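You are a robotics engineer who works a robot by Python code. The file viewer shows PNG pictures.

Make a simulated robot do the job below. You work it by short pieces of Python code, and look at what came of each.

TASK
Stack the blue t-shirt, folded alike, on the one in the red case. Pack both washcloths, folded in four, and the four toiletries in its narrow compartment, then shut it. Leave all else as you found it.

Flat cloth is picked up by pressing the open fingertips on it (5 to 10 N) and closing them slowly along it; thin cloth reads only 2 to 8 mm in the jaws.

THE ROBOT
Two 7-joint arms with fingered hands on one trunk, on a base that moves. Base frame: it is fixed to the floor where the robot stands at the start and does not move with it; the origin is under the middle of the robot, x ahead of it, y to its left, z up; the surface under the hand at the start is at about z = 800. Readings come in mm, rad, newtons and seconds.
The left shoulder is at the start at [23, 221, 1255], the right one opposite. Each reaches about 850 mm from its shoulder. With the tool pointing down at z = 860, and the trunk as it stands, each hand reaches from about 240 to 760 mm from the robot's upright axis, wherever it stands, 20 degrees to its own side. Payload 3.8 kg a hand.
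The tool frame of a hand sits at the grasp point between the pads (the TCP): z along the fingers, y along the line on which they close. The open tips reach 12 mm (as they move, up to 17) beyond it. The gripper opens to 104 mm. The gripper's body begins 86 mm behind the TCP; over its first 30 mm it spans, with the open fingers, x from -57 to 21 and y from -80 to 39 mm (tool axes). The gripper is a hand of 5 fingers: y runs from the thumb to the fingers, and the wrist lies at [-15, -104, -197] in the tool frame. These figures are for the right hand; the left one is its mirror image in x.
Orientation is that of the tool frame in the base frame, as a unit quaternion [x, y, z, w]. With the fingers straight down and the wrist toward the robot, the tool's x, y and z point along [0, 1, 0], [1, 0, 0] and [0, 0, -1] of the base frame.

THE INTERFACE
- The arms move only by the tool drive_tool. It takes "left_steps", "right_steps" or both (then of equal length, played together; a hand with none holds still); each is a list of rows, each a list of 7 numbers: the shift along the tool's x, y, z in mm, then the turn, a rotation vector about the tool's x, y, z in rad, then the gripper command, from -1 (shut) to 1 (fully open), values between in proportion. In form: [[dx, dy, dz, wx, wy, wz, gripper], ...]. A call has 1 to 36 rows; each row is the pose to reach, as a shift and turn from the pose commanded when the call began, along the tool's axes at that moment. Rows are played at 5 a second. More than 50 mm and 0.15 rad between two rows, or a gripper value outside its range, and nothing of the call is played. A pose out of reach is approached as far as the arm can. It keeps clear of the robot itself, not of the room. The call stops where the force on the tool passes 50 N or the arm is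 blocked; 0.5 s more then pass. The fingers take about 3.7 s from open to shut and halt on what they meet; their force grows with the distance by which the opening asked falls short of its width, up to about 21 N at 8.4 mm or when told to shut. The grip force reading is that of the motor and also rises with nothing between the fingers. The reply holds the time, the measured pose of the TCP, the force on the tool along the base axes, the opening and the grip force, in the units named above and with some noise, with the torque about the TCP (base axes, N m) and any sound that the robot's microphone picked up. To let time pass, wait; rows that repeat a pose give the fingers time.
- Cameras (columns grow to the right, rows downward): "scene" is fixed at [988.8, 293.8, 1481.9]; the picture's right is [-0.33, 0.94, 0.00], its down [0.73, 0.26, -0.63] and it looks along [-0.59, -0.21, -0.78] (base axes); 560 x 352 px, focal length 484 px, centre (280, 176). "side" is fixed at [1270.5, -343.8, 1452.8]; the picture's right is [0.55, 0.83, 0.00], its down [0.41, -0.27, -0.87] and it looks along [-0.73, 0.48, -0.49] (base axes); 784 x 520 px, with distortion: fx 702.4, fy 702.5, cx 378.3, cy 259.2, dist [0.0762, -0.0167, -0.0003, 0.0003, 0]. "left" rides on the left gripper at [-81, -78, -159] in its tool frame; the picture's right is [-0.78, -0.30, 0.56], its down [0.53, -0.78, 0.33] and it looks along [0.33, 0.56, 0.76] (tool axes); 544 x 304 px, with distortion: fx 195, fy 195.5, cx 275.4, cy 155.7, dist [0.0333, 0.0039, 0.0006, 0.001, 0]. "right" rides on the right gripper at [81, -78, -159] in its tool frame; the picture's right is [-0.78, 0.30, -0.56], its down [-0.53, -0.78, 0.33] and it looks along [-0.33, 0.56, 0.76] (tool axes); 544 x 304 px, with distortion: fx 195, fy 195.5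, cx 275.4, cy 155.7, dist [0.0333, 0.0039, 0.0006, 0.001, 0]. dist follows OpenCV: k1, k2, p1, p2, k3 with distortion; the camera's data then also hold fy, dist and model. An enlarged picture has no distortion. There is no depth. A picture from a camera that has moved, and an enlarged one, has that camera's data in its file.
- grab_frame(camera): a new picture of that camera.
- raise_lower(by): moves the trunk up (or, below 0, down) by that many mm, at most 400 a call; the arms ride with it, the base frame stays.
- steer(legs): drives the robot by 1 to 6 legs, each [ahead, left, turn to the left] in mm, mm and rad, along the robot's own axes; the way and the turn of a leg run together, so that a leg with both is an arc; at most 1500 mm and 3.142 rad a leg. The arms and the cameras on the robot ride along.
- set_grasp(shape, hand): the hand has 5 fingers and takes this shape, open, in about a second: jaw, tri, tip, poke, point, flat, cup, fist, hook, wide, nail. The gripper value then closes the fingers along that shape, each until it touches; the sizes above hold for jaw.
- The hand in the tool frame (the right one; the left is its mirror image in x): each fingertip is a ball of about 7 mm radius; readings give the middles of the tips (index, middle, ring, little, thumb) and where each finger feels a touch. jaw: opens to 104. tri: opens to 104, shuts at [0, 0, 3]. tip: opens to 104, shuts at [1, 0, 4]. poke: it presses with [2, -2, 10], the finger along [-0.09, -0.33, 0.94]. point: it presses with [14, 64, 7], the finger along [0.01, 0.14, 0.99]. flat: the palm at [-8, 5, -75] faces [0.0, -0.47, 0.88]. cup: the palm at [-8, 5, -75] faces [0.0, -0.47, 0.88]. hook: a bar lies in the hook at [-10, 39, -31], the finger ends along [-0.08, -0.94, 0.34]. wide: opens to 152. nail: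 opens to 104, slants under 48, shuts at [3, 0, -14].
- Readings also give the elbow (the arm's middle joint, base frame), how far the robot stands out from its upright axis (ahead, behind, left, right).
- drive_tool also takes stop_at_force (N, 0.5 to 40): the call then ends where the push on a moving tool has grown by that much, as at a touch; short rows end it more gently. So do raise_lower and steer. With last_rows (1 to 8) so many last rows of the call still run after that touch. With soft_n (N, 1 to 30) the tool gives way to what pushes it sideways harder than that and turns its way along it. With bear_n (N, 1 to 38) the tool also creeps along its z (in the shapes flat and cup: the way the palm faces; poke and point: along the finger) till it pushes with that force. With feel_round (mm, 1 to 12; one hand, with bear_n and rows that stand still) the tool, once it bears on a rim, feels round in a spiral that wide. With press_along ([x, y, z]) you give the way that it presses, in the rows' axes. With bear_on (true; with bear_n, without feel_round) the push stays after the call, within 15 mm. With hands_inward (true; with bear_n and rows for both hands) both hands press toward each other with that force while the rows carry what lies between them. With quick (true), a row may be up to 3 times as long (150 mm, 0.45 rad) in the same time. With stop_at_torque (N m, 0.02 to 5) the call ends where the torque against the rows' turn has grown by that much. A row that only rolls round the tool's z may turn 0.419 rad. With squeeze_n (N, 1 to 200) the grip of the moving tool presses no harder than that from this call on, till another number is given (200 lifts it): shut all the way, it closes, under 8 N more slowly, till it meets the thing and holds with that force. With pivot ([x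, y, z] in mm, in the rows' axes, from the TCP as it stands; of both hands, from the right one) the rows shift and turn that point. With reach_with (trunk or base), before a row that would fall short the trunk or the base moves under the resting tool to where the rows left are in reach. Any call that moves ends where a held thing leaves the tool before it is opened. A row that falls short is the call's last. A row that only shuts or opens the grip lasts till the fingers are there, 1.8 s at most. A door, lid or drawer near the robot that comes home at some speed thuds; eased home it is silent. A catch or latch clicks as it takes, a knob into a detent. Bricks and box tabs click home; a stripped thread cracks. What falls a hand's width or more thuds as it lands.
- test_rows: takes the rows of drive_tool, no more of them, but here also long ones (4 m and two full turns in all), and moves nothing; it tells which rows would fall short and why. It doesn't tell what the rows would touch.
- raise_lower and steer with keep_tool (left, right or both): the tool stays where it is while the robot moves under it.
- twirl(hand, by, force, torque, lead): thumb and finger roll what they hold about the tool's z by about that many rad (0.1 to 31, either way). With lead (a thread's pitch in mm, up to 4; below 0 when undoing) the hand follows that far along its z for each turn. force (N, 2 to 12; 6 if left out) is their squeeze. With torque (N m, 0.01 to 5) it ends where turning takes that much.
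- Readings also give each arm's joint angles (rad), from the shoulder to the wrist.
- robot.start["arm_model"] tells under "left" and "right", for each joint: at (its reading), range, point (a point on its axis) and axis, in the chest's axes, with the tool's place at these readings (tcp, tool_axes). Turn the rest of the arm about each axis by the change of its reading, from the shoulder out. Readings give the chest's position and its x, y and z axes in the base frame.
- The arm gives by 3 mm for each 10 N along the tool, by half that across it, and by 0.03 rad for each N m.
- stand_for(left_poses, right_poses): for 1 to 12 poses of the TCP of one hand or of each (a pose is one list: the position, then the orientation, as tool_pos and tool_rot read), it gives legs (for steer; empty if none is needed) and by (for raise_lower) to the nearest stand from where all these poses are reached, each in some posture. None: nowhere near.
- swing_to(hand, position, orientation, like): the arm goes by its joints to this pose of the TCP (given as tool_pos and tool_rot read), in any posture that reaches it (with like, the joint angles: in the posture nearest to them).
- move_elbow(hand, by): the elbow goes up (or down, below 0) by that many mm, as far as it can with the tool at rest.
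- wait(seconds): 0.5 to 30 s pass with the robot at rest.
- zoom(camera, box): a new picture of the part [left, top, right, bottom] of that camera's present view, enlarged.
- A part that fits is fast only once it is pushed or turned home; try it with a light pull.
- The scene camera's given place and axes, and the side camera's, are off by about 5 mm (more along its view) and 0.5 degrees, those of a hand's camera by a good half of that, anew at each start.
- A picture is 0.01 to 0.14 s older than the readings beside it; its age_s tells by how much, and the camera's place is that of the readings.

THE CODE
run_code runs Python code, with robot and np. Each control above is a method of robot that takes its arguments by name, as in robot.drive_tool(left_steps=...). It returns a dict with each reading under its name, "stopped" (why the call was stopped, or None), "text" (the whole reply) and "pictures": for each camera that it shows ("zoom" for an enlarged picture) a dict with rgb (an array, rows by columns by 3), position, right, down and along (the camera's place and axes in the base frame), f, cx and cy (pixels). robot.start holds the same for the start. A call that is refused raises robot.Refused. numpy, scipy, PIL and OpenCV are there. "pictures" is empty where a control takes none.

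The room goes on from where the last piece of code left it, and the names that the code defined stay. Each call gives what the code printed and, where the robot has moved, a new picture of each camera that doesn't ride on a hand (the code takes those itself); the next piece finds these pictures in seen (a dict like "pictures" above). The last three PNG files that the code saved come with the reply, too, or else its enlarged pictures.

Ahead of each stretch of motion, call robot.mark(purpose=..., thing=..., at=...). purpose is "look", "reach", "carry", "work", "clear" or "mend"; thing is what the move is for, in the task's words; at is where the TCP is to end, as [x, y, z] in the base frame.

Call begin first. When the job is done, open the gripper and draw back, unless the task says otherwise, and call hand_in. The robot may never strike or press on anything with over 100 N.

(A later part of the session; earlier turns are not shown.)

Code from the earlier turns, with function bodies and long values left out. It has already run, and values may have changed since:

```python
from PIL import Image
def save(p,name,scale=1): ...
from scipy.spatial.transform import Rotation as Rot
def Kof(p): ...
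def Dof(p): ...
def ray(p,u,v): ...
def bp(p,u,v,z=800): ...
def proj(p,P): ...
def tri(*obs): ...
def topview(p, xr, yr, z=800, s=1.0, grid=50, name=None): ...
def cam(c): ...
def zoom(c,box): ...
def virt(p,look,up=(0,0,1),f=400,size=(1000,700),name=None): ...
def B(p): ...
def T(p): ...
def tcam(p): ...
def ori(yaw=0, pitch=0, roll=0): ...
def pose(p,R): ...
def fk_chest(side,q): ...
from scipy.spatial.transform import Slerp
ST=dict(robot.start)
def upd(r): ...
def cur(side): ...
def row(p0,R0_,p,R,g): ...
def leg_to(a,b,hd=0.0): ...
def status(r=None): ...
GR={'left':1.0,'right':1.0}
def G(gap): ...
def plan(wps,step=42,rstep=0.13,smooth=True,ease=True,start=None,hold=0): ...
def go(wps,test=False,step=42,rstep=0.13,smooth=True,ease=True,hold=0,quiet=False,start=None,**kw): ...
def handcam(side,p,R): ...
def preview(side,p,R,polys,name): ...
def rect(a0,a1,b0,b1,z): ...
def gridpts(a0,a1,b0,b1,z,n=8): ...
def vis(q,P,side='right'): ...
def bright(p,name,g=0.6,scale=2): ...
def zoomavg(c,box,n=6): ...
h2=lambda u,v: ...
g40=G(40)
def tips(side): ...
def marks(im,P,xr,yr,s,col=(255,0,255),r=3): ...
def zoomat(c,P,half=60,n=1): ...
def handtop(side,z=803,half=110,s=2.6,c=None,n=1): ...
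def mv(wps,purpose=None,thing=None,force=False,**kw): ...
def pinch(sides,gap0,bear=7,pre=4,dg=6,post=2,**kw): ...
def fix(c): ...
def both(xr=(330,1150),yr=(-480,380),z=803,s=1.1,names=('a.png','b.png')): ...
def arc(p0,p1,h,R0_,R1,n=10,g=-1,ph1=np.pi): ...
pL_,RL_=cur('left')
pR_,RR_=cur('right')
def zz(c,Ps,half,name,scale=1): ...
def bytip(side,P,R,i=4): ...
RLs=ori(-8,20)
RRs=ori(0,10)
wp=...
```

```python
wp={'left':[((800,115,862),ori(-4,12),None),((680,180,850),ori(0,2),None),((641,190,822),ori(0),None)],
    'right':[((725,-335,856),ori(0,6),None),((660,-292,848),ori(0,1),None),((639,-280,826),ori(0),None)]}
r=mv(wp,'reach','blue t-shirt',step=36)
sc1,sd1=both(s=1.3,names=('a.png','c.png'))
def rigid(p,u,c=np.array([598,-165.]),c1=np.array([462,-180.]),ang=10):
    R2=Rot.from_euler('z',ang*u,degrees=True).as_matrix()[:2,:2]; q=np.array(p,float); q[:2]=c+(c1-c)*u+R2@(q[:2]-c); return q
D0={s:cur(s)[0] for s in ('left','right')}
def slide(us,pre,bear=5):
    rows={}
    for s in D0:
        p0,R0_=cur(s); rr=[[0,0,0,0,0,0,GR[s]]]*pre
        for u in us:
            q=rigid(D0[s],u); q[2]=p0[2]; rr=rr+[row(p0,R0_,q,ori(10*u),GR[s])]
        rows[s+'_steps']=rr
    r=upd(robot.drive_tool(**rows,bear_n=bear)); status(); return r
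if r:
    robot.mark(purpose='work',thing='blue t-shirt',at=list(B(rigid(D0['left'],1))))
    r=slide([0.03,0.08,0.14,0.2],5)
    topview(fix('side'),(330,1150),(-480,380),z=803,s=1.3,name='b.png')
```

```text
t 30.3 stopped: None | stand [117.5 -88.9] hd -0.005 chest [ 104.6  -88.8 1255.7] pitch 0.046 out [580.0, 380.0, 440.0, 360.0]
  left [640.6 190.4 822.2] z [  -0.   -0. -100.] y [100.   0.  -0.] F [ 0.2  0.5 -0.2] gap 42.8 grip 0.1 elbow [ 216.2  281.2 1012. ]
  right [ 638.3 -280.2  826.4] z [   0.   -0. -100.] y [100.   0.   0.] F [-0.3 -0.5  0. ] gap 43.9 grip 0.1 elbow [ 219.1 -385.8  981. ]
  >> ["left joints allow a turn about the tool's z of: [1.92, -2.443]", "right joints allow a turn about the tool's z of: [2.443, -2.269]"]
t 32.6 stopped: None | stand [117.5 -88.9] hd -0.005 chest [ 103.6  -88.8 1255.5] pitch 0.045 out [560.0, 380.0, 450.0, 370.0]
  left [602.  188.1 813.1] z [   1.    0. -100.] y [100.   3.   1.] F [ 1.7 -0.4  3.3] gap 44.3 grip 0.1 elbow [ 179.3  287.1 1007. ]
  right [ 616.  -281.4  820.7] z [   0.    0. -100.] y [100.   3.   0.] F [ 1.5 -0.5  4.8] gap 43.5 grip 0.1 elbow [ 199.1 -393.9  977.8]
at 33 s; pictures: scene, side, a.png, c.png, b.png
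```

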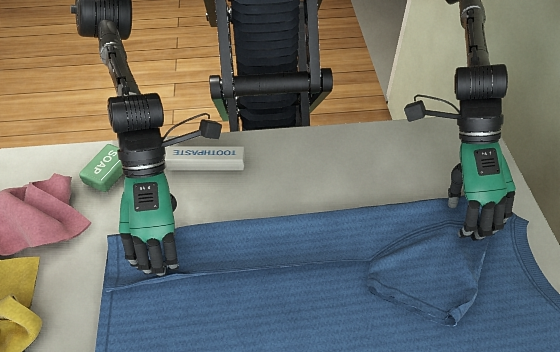

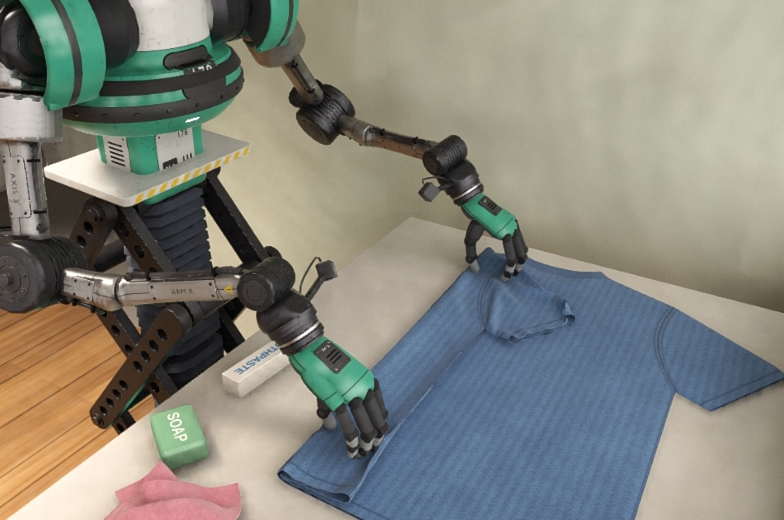

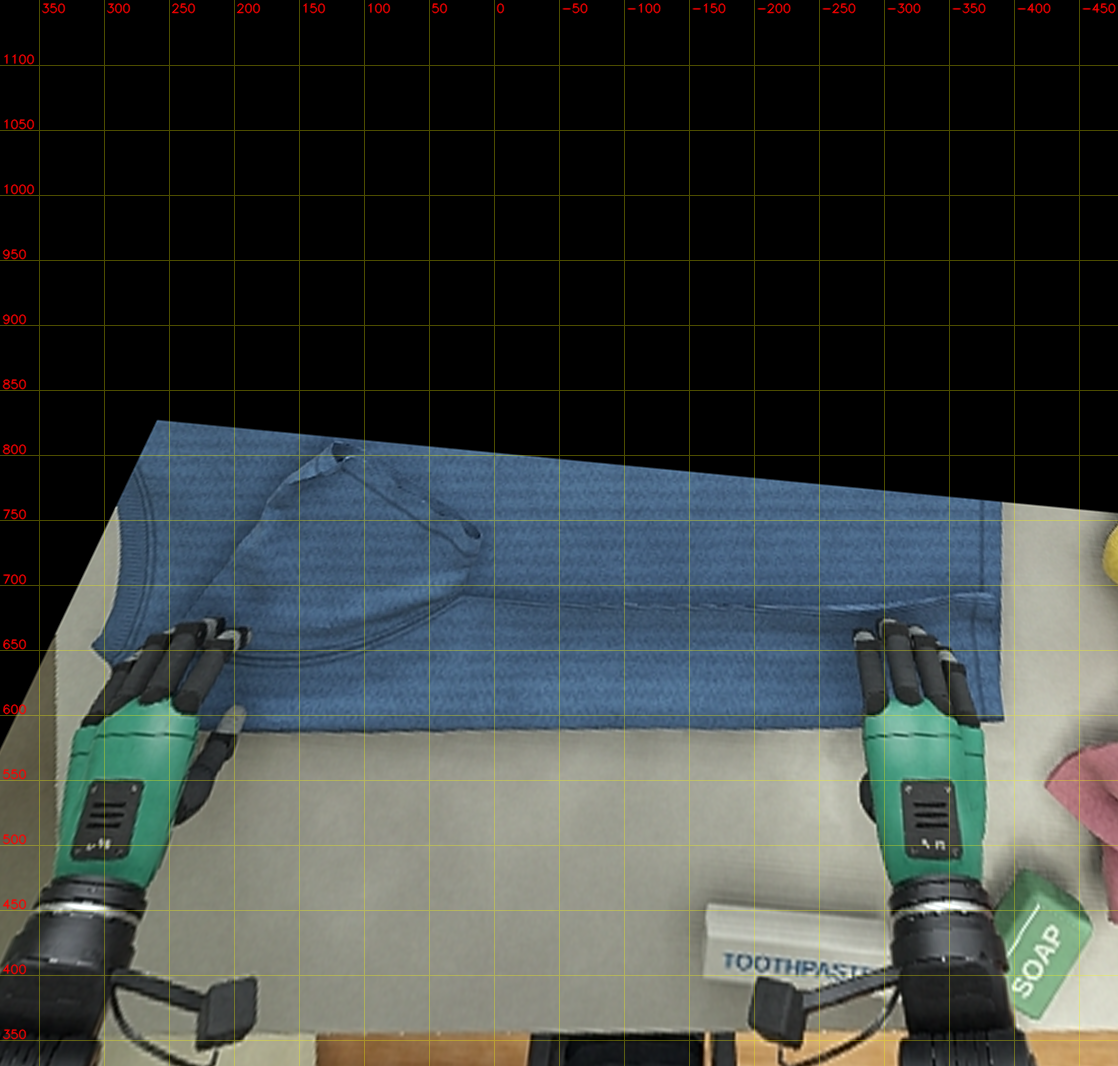

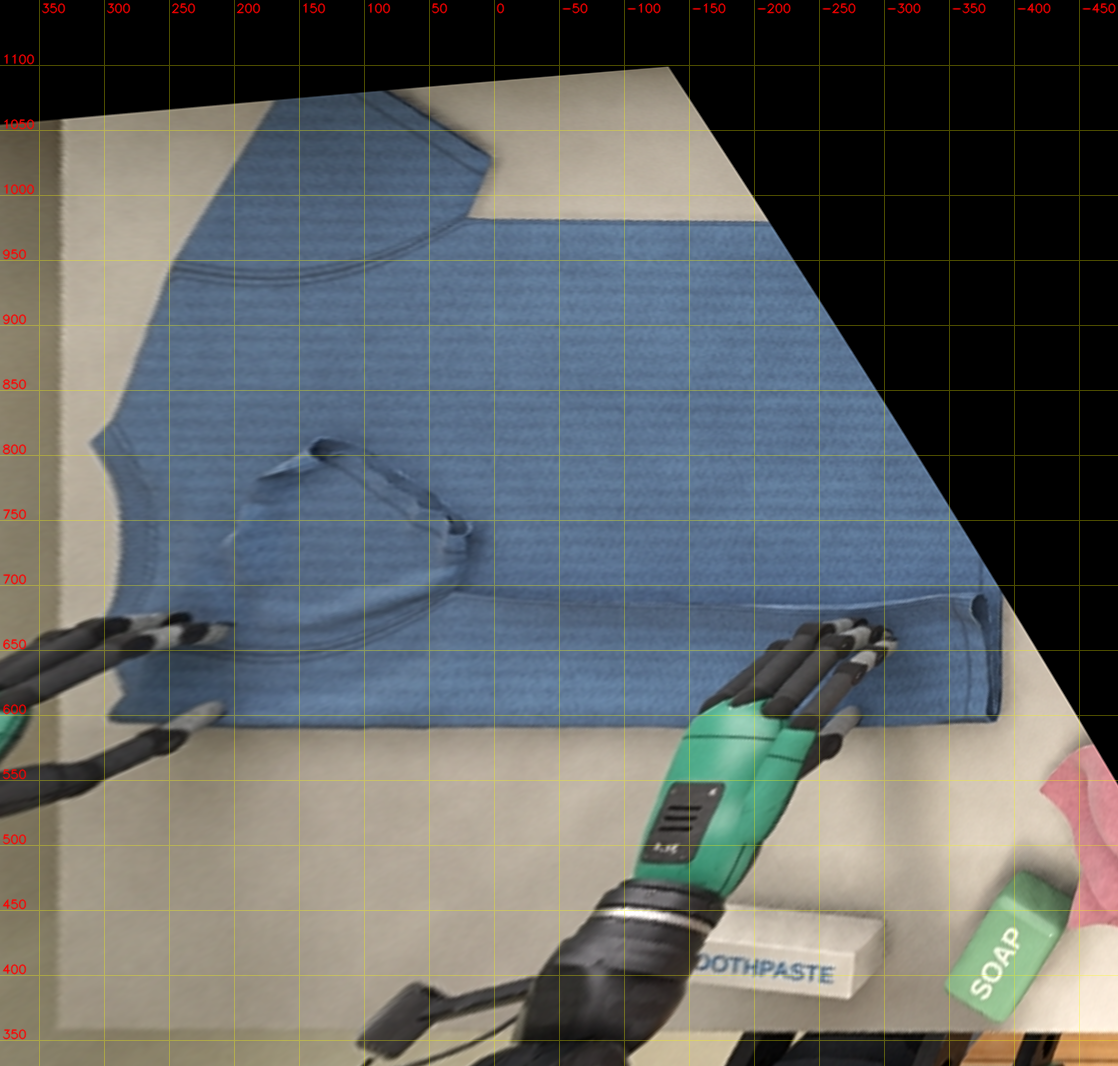

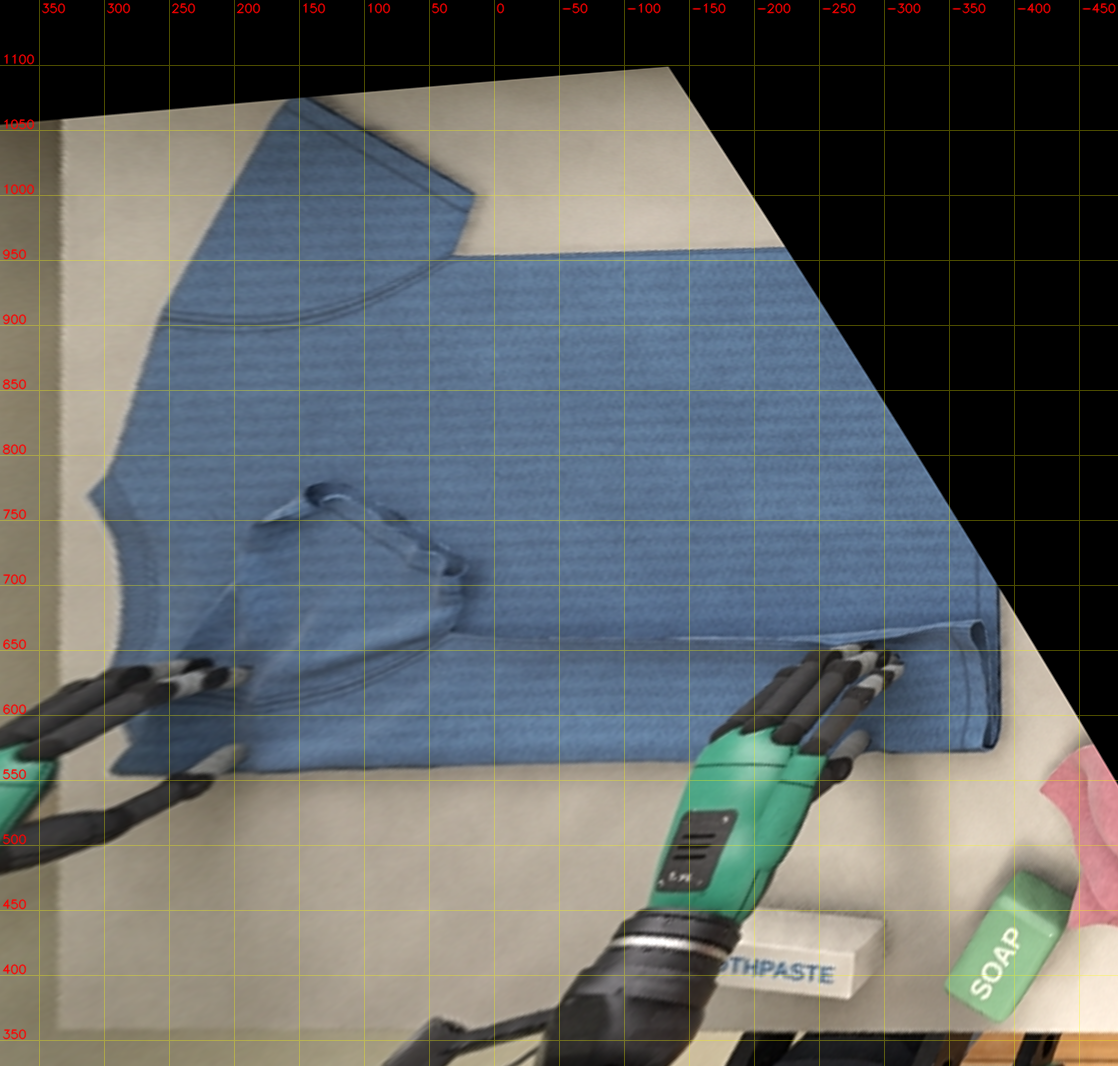

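```python
robot.mark(purpose='work',thing='blue t-shirt',at=list(B(rigid(D0['left'],1))))
r=slide([0.24,0.31,0.39,0.47,0.55,0.63,0.71,0.79,0.87,0.94,0.98,1.0],0,bear=4.5)
sc1,sd1=both(s=1.3)
```

```text
t 35.5 stopped: None | stand [117.5 -88.9] hd -0.005 chest [ 103.9  -89.  1255.5] pitch 0.046 out [470.0, 380.0, 450.0, 420.0]
  left [442.4 177.1 813.4] z [  -0.    1. -100.] y [98. 18. -0.] F [ 2.  -0.2  3.8] gap 45.8 grip 0.1 elbow [  29.9  288.1 1032.9]
  right [ 522.1 -286.9  820.1] z [   0.    0. -100.] y [98. 18.  0.] F [ 1.1 -0.3  5.5] gap 45.0 grip 0.1 elbow [ 115.3 -436.8  991.1]
at 35 s; pictures: scene, side, a.png, b.png
```

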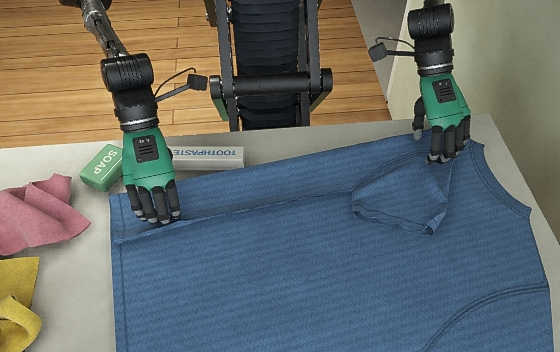

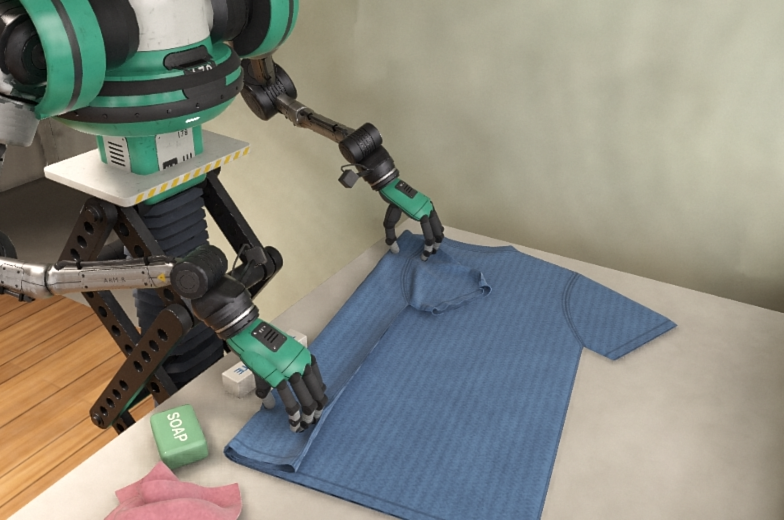

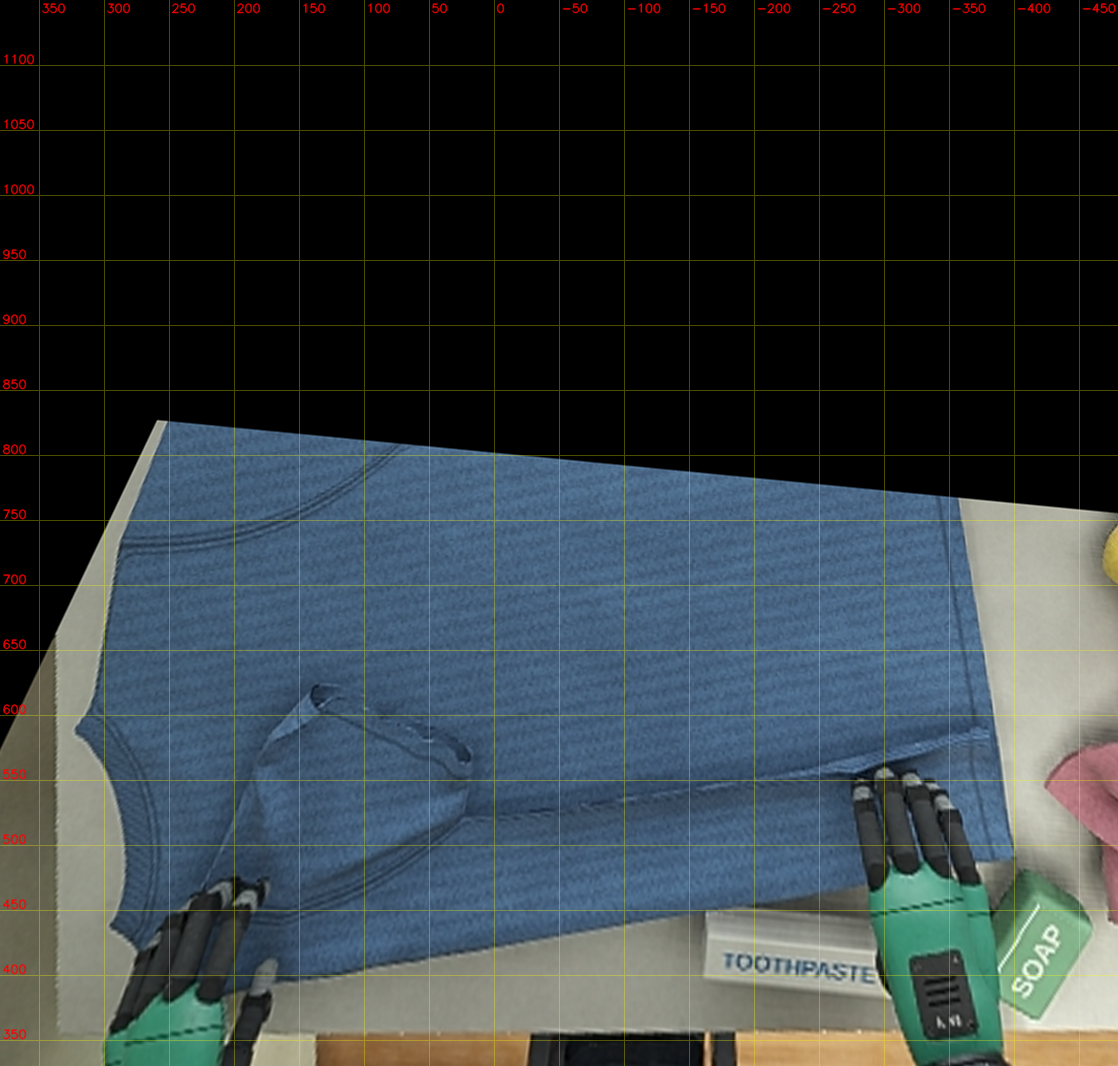

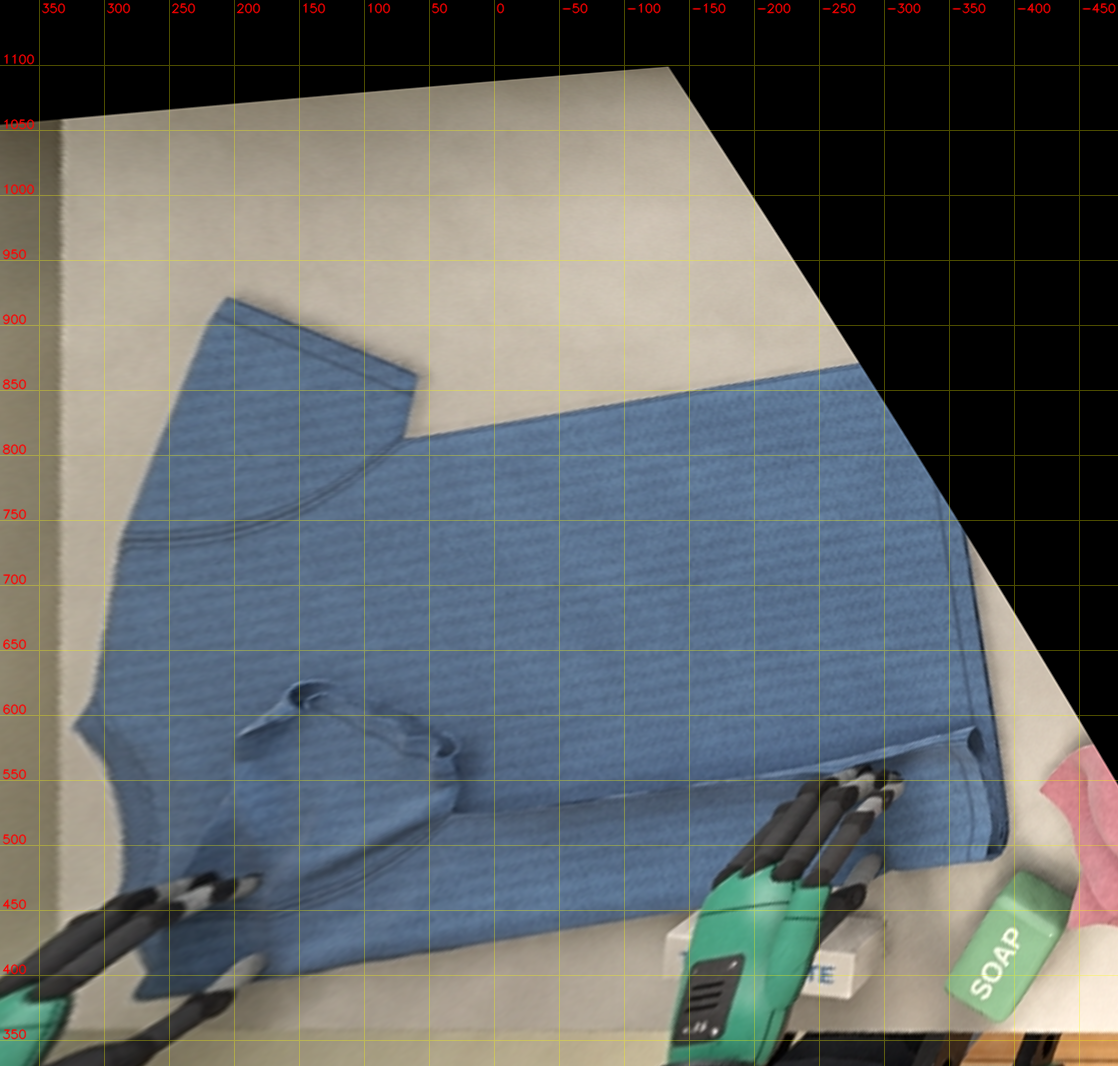

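```python
PL=np.array([882.6,190.6,850]); PR=np.array([842,-310,850.])
d=np.array([-46,0,90.])
wp={'left':[((450,178,850),None,g40),((640,185,925),ori(13),g40),(PL+d,ori(15),g40)],
    'right':[((528,-287,852),None,g40),((660,-298,920),None,g40),(PR+d,ori(9.6),g40)]}
r=mv(wp,'reach','blue t-shirt',step=46)
if r:
    r=upd(robot.steer(legs=[leg_to(160,-89)])); status()
    r=upd(robot.raise_lower(by=-90)); status()
    Image.fromarray(np.hstack([handtop('left'),handtop('right')])).save('a.png')
```

```text
t 36.7 stopped: stopped in row 3 (left hand): the held thing left the tool; the commanded pose is now the measured one | stand [117.4 -89. ] hd -0.005 chest [ 102.7  -89.  1255.8] pitch 0.045 out [500.0, 380.0, 460.0, 420.0]
  left [488.6 180.5 880.1] z [  -0.    0. -100.] y [98. 19. -0.] F [-0.1  0.  -0.2] gap 38.8 grip 0.0 elbow [  84.8  297.  1019.1]
  right [ 554.4 -288.7  879.1] z [  -1.    0. -100.] y [98. 18. -1.] F [ 0.  -0.2  0.2] gap 40.3 grip 0.2 elbow [ 160.7 -438.1  990.9]
  >> ["left joints allow a turn about the tool's z of: [4.014, -1.571]", "right joints allow a turn about the tool's z of: [1.745, -3.665]", 'stopped in row 3 (left hand): the held thing left the tool; the commanded pose is now the measured one']
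t 38.3 stopped: None | stand [161.9 -92.2] hd 0.000 chest [ 146.8  -89.  1255.6] pitch 0.045 out [500.0, 350.0, 460.0, 420.0]
  left [531.8 182.1 879.9] z [  -1.    0. -100.] y [98. 20. -1.] F [ 0.9 -0.3 -0.2] gap 38.8 grip 0.1 elbow [ 127.7  296.8 1019. ]
  right [ 599.3 -286.9  878.7] z [  -1.    0. -100.] y [98. 19. -1.] F [-0.3 -0.4  0.1] gap 40.3 grip 0.0 elbow [ 206.  -438.1  991. ]
t 40.0 stopped: the force on the tool passed its limit at 54 N (the readings are from after the stop); the commanded pose is now the measured one | stand [162.2 -92.1] hd 0.000 chest [ 168.8  -88.6 1173.5] pitch 0.117 out [510.0, 350.0, 420.0, 440.0]
  left [537.8 182.2 813. ] z [   1.   -0. -100.] y [98. 19.  1.] F [1.2 0.4 9.4] gap 40.5 grip 0.1 elbow [125.4 263.7 920. ]
  right [ 605.6 -286.   818.7] z [  -1.    0. -100.] y [98. 18. -1.] F [ 1.1 -1.  11.3] gap 39.1 grip 0.0 elbow [ 222.8 -451.5  911.9]
at 40 s; hardest force stop 54 N; pictures: scene, side, a.png
```

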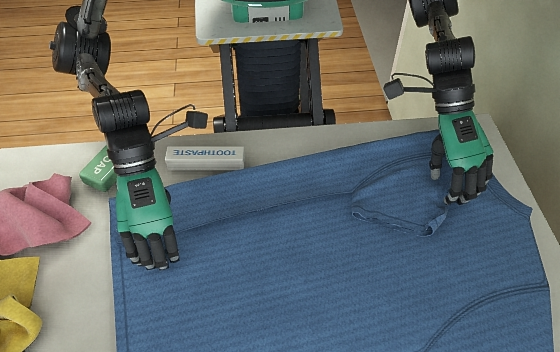

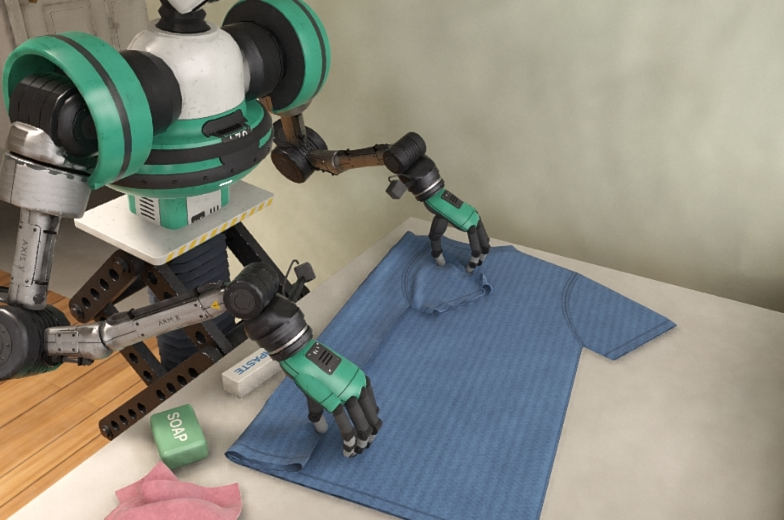

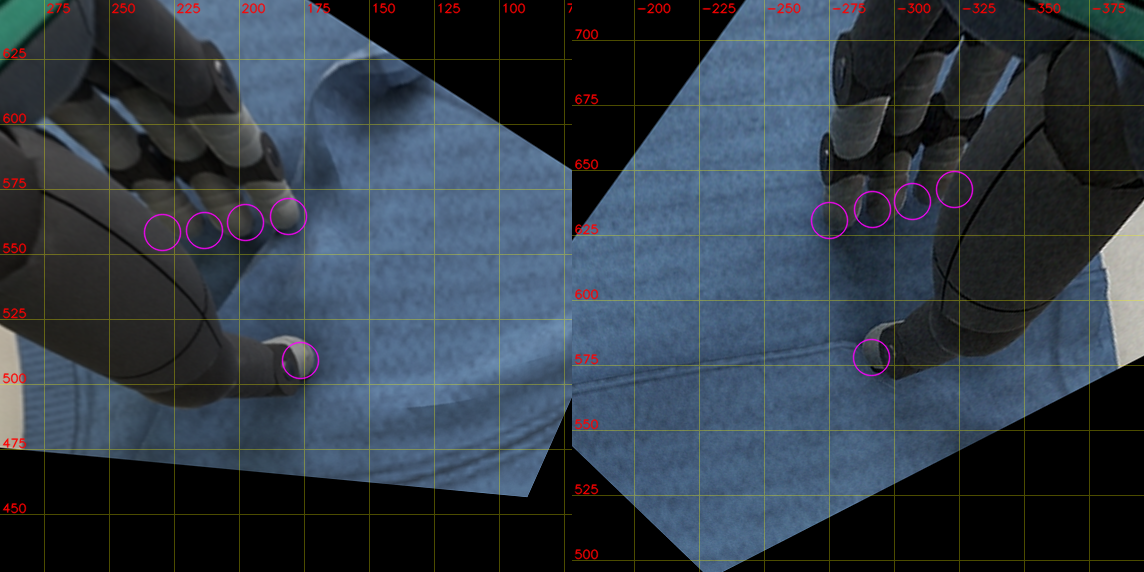

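```python
class Halt(Exception): pass
def mv(wps,purpose=None,thing=None,force=False,allow_stop=False,tol=12,**kw):
    pk={k:kw[k] for k in ('step','rstep','smooth','ease','start','hold') if k in kw}
    rows,ab=plan(wps,**pk)
    r=robot.test_rows(**rows)
    if 'short' in r['text'] and not force:
        raise Halt('NOT MOVED: '+'\n'.join(l for l in r['text'].split('\n') if 'fingertips' not in l))
    if purpose:
        s=list(ab)[0]; robot.mark(purpose=purpose,thing=thing,at=[float(x) for x in B(ab[s][-1][0])])
    r=go(wps,**kw)
    if not allow_stop:
        if r['stopped']: raise Halt('stopped: '+str(r['stopped']))
        for s in ab:
            e=np.linalg.norm(cur(s)[0]-ab[s][-1][0])
            if e>tol: raise Halt('%s ended %.0f mm off'%(s,e))
    return r
def chk(r):
    upd(r); status()
    if r['stopped']: raise Halt(str(r['stopped']))
    return r
pL_,RL_=cur('left'); pR_,RR_=cur('right')
wp={'left':[(pL_+[4,0,35],None,g40),((700,186,875),ori(13),g40),(PL,ori(15),g40)],
    'right':[(pR_+[4,0,32],None,g40),((720,-298,868),None,g40),(PR,ori(9.6),g40)]}
r=mv(wp,'reach','blue t-shirt',step=44)
Image.fromarray(np.hstack([handtop('left'),handtop('right')])).save('a.png')
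```

```text
t 42.9 stopped: None | stand [161.5 -92.1] hd 0.000 chest [ 168.   -88.6 1173.7] pitch 0.117 out [780.0, 350.0, 350.0, 370.0]
  left [879.9 190.1 847. ] z [  -0.   -0. -100.] y [97. 25. -1.] F [ 0.9 -0.2 -0.4] gap 39.7 grip 0.2 elbow [ 448.5  190.1 1012.9]
  right [ 839.8 -309.9  846.5] z [   0.   -0. -100.] y [99. 17.  0.] F [-0.2 -0.5 -0.2] gap 40.9 grip 0.1 elbow [ 418.5 -388.8  981.1]
  >> ["left joints allow a turn about the tool's z of: [0.698, -0.698]", "right joints allow a turn about the tool's z of: [1.571, -0.873]", 'stops so far: 1, the hardest at 54 N']
at 43 s; pictures: scene, side, a.png
```

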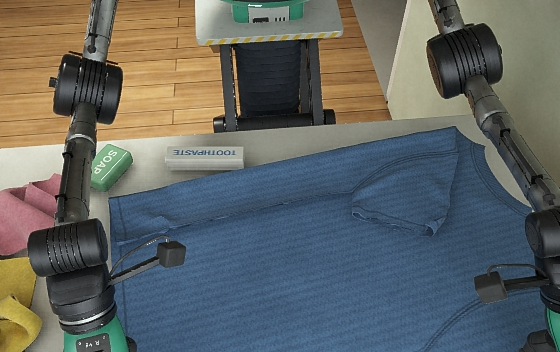

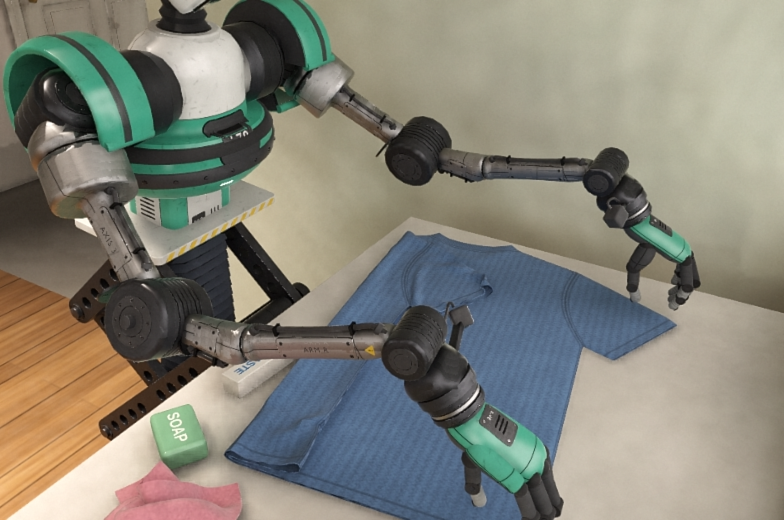

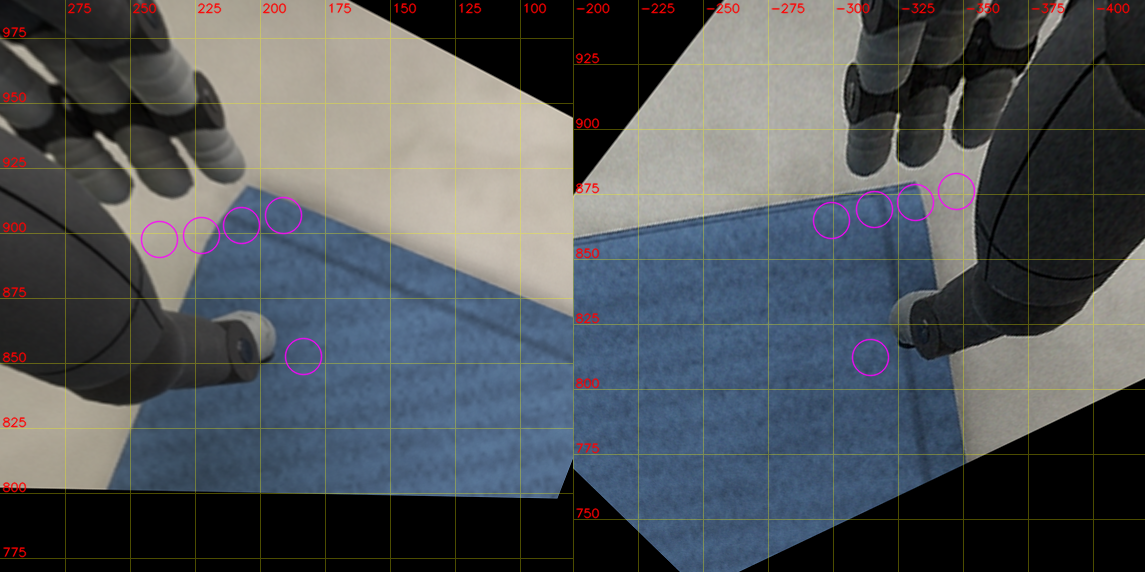

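```python
def pinch(anch,gap0,bear=7,pre=4,dg=6,post=2,maxshift=None,**kw):
    # anch: side -> +1 keep the fingers in place, -1 keep the thumb in place, 0 neither
    gaps=[gap0]*pre+list(np.arange(gap0-dg,3,-dg))+[0]*post
    ms=0.45*gap0 if maxshift is None else maxshift
    rows={}
    for s,k in anch.items():
        lag=[gap0]+gaps[:-1]
        rows[s+'_steps']=[[0,k*min(ms,0.5*(gap0-0.5*(g+l))),0,0,0,0,G(g)] for g,l in zip(gaps,lag)]
    r=upd(robot.drive_tool(**rows,bear_n=bear,**kw))
    for s in anch: GR[s]=-1.0
    status(); print('  >>',[l for l in r['text'].split('\n') if 'touch' in l or 'mean' in l or 'sound' in l or 'stopped' in l]); return r
def hz(sides,name,half=70):
    ims=[zoomat(s,cur(s)[0],half=half)['rgb'] for s in sides]
    im=Image.fromarray(np.vstack(ims).astype(np.uint8)); im.resize((int(im.width*1.6),int(im.height*1.6)),Image.LANCZOS).save(name)
r=mv({'right':[((842,-307,820),ori(9.6),g40)],'left':[((882,191,816),ori(15),g40)]},'reach','blue t-shirt',step=20)
robot.mark(purpose='work',thing='blue t-shirt',at=list(B((826,-310,815))))
r=pinch({'left':-1,'right':-1},40,maxshift=16)
hz(['left','right'],'a.png'); topview(fix('side'),(330,1150),(-480,380),z=803,s=1.3,name='b.png');
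```

```text
t 43.8 stopped: None | stand [161.6 -92.2] hd 0.000 chest [ 168.4  -88.7 1173.7] pitch 0.117 out [780.0, 350.0, 350.0, 360.0]
  left [882.5 191.3 815. ] z [   1.    1. -100.] y [96. 26.  1.] F [ 0.4 -0.4 -0.1] gap 39.7 grip 0.0 elbow [ 447.2  185.1 1008.9]
  right [ 842.1 -306.9  819.1] z [   0.   -0. -100.] y [99. 17.  0.] F [-0.5 -0.6  0.5] gap 40.9 grip 0.1 elbow [ 416.8 -382.4  976.1]
  >> ["left joints allow a turn about the tool's z of: [0.698, -0.698]", "right joints allow a turn about the tool's z of: [1.396, -0.873]", 'stops so far: 1, the hardest at 54 N']
t 46.6 stopped: None | stand [161.5 -92.1] hd 0.000 chest [ 166.2  -88.8 1173.7] pitch 0.116 out [750.0, 350.0, 340.0, 370.0]
  left [868.5 187.6 810.6] z [   2.    1. -100.] y [96. 26.  2.] F [1.7 2.1 8.7] gap 6.7 grip 21.4 elbow [433.3 190.6 991.2]
  right [ 827.6 -310.   817.4] z [   1.    1. -100.] y [99. 17.  1.] F [ 1.2 -1.9  8.5] gap 9.9 grip 21.0 elbow [ 403.2 -390.6  965.9]
  >> ['left_mean force: [1.17, 2.1, 8.22]', 'right_mean force: [1.42, -0.33, 8.36]']
at 47 s; pictures: scene, side, a.png, b.png
```

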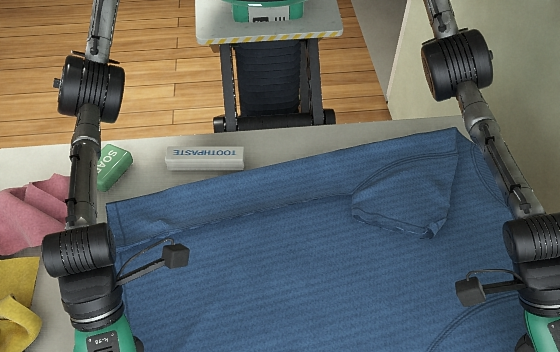

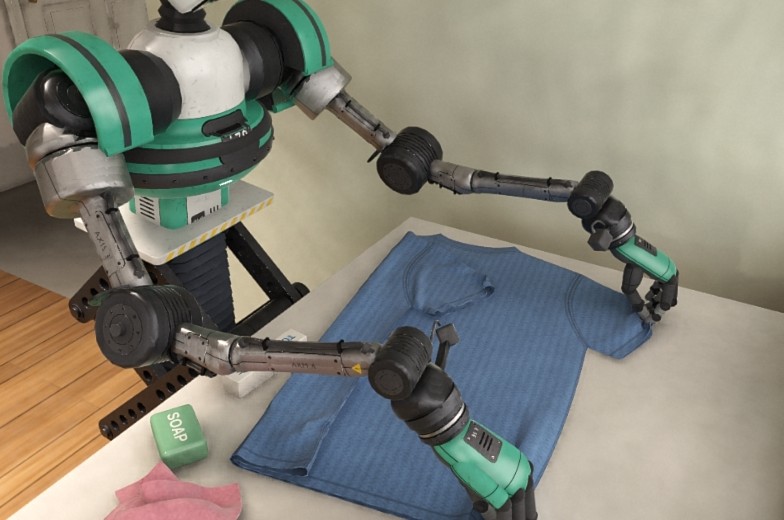

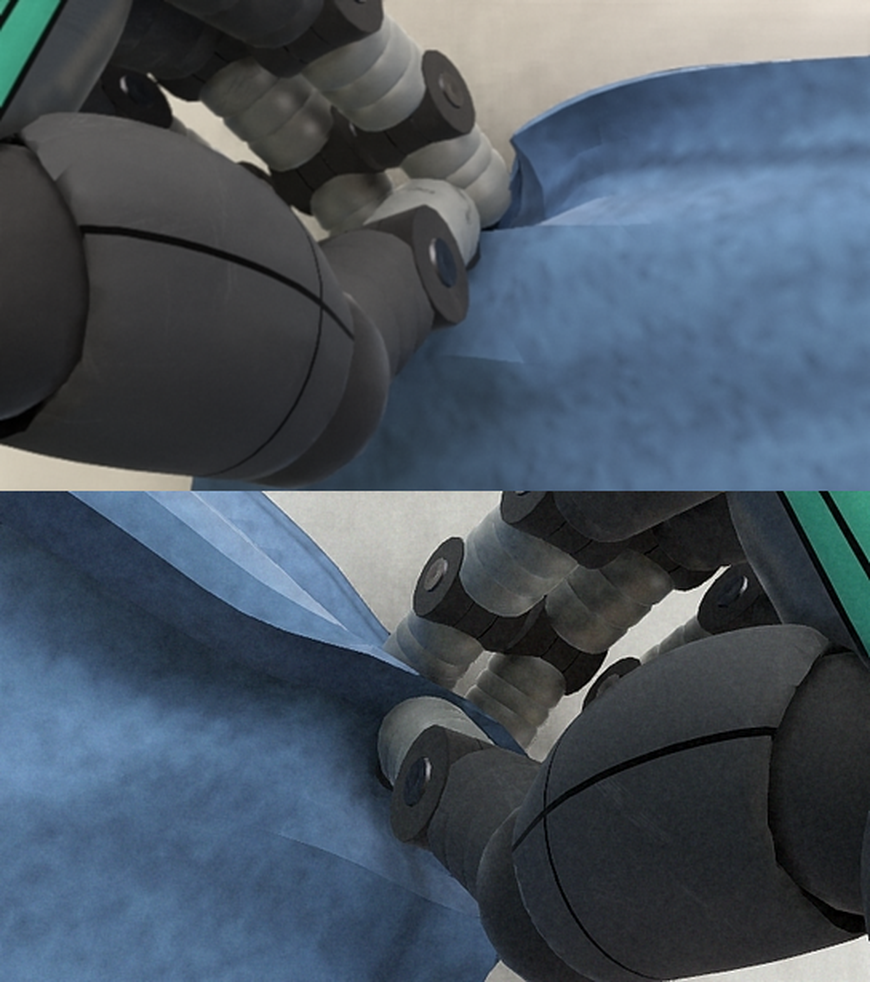

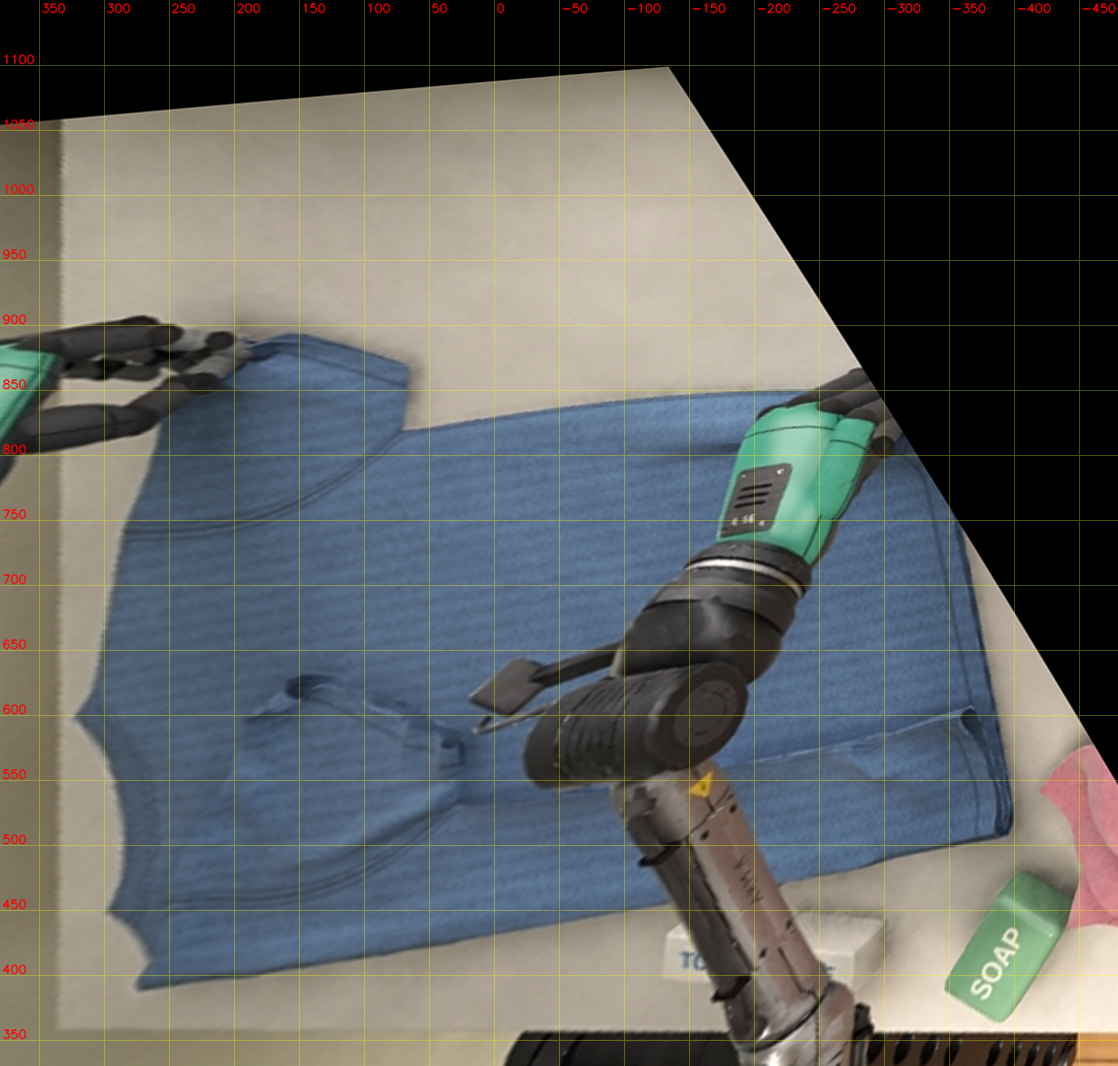

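```python
U=np.array([np.cos(np.radians(10)),np.sin(np.radians(10)),0]); V=np.array([-U[1],U[0],0])
pL_,RL_=cur('left'); pR_,RR_=cur('right')
eL=pL_-343*U; eL[2]=835; eR=pR_-103*U; eR[2]=832
wp={'left':arc(pL_,eL,135,RL_,ori(6,0)),'right':arc(pR_,eR,48,RR_,ori(10,12))}
r=mv(wp,'work','blue t-shirt',step=26)
sc1,sd1=both(xr=(330,900),s=1.3)
```

```text
t 51.1 stopped: None | stand [161.6 -92.2] hd 0.000 chest [ 168.1  -88.9 1173.2] pitch 0.118 out [610.0, 350.0, 420.0, 420.0]
  left [528.7 128.  833. ] z [  -2.    0. -100.] y [99. 10. -2.] F [0.9 0.1 0.1] gap 1.1 grip 21.2 elbow [147.5 256.7 909.9]
  right [ 725.7 -327.6  826.7] z [ 19.   4. -98.] y [97. 17. 20.] F [ 0.1 -0.2  0.7] gap 4.2 grip 21.0 elbow [ 280.1 -442.6  917.1]
  >> ["left joints allow a turn about the tool's z of: [4.189, -1.222]", "right joints allow a turn about the tool's z of: [3.491, -3.316]", 'stops so far: 1, the hardest at 54 N']
at 51 s; pictures: scene, side, a.png, b.png
```

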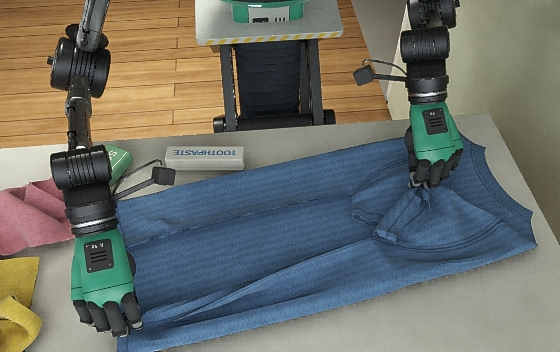

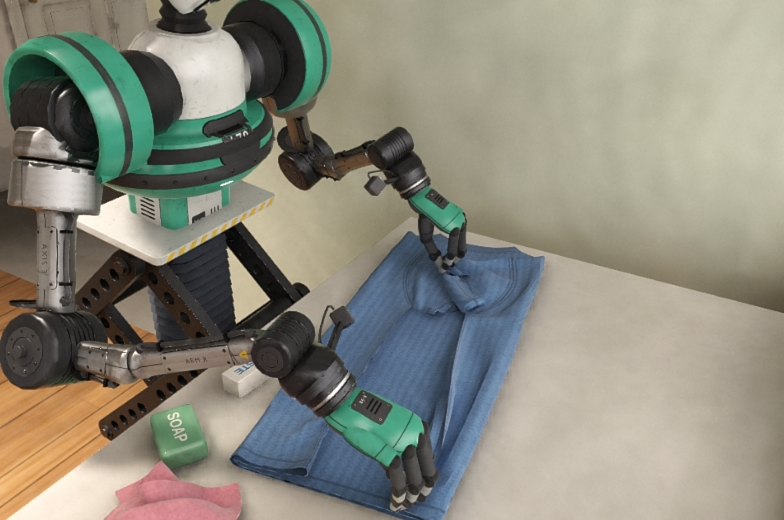

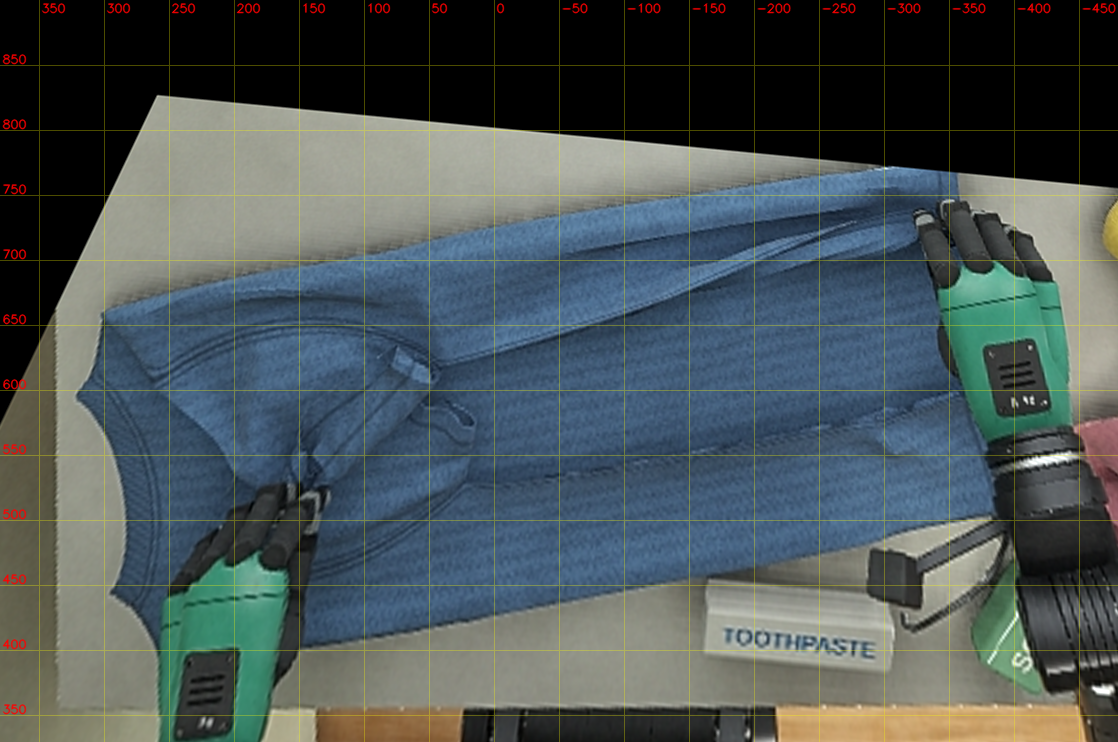

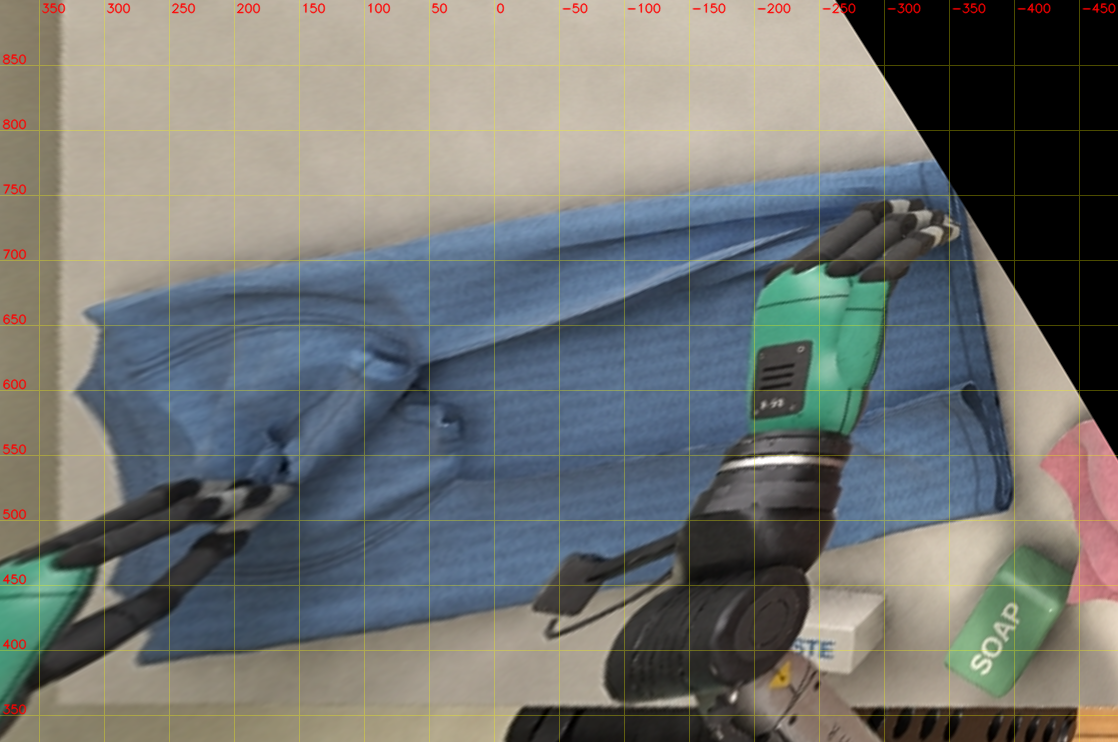

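```python
pL_,RL_=cur('left'); pR_,RR_=cur('right')
wp={'left':[(pL_-11*U+[0,0,-2],ori(6,-4),-1),(pL_-13*U,ori(6,-7),G(26)),(pL_-10*U+[0,0,3],ori(6,-12),G(44))],
    'right':[(pR_-3*U,ori(10,10),-1),(pR_-5*U+[0,0,2],ori(10,6),G(26)),(pR_-2*U+[0,0,6],ori(10,0),G(44))]}
r=mv(wp,'work','blue t-shirt',step=5,rstep=0.035,ease=False,hold=2)
zz('side',[(540,120,810),(720,-290,810)],110,'a.png'); print(tips('left'),tips('right'))
```

```text
t 53.4 stopped: None | stand [161.5 -92.1] hd 0.000 chest [ 168.1  -89.  1173.2] pitch 0.117 out [630.0, 350.0, 410.0, 420.0]
  left [519.9 126.3 836.6] z [-21.  -2. -98.] y [ 97.  10. -21.] F [ 0.6 -0.2  0.4] gap 43.1 grip 0.0 elbow [187.8 250.3 901. ]
  right [ 723.1 -328.3  833.1] z [   0.   -0. -100.] y [98. 18.  0.] F [-0.5  0.1 -0.2] gap 43.5 grip 0.0 elbow [ 318.8 -439.6  930. ]
  >> ['left_mean force: [0.31, -0.1, 0.15]', 'right_mean force: [-0.29, -0.15, -0.34]', "left joints allow a turn about the tool's z of: [4.014, -0.524]", "right joints allow a turn about the tool's z of: [2.793, -2.094]", 'stops so far: 1, the hardest at 54 N']
[[548.5 123.4 826.8]
 [545.8 139.4 826.7]
 [545.3 156.1 829.9]
 [548.7 171.7 841.4]
 [491.5 123.2 839.6]] [[ 750.6 -317.1  828.8]
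 [ 754.  -333.9  829.3]
 [ 756.4 -349.   833.4]
 [ 760.8 -364.   846. ]
 [ 692.9 -333.7  830. ]]
at 53 s; pictures: scene, side, a.png
```

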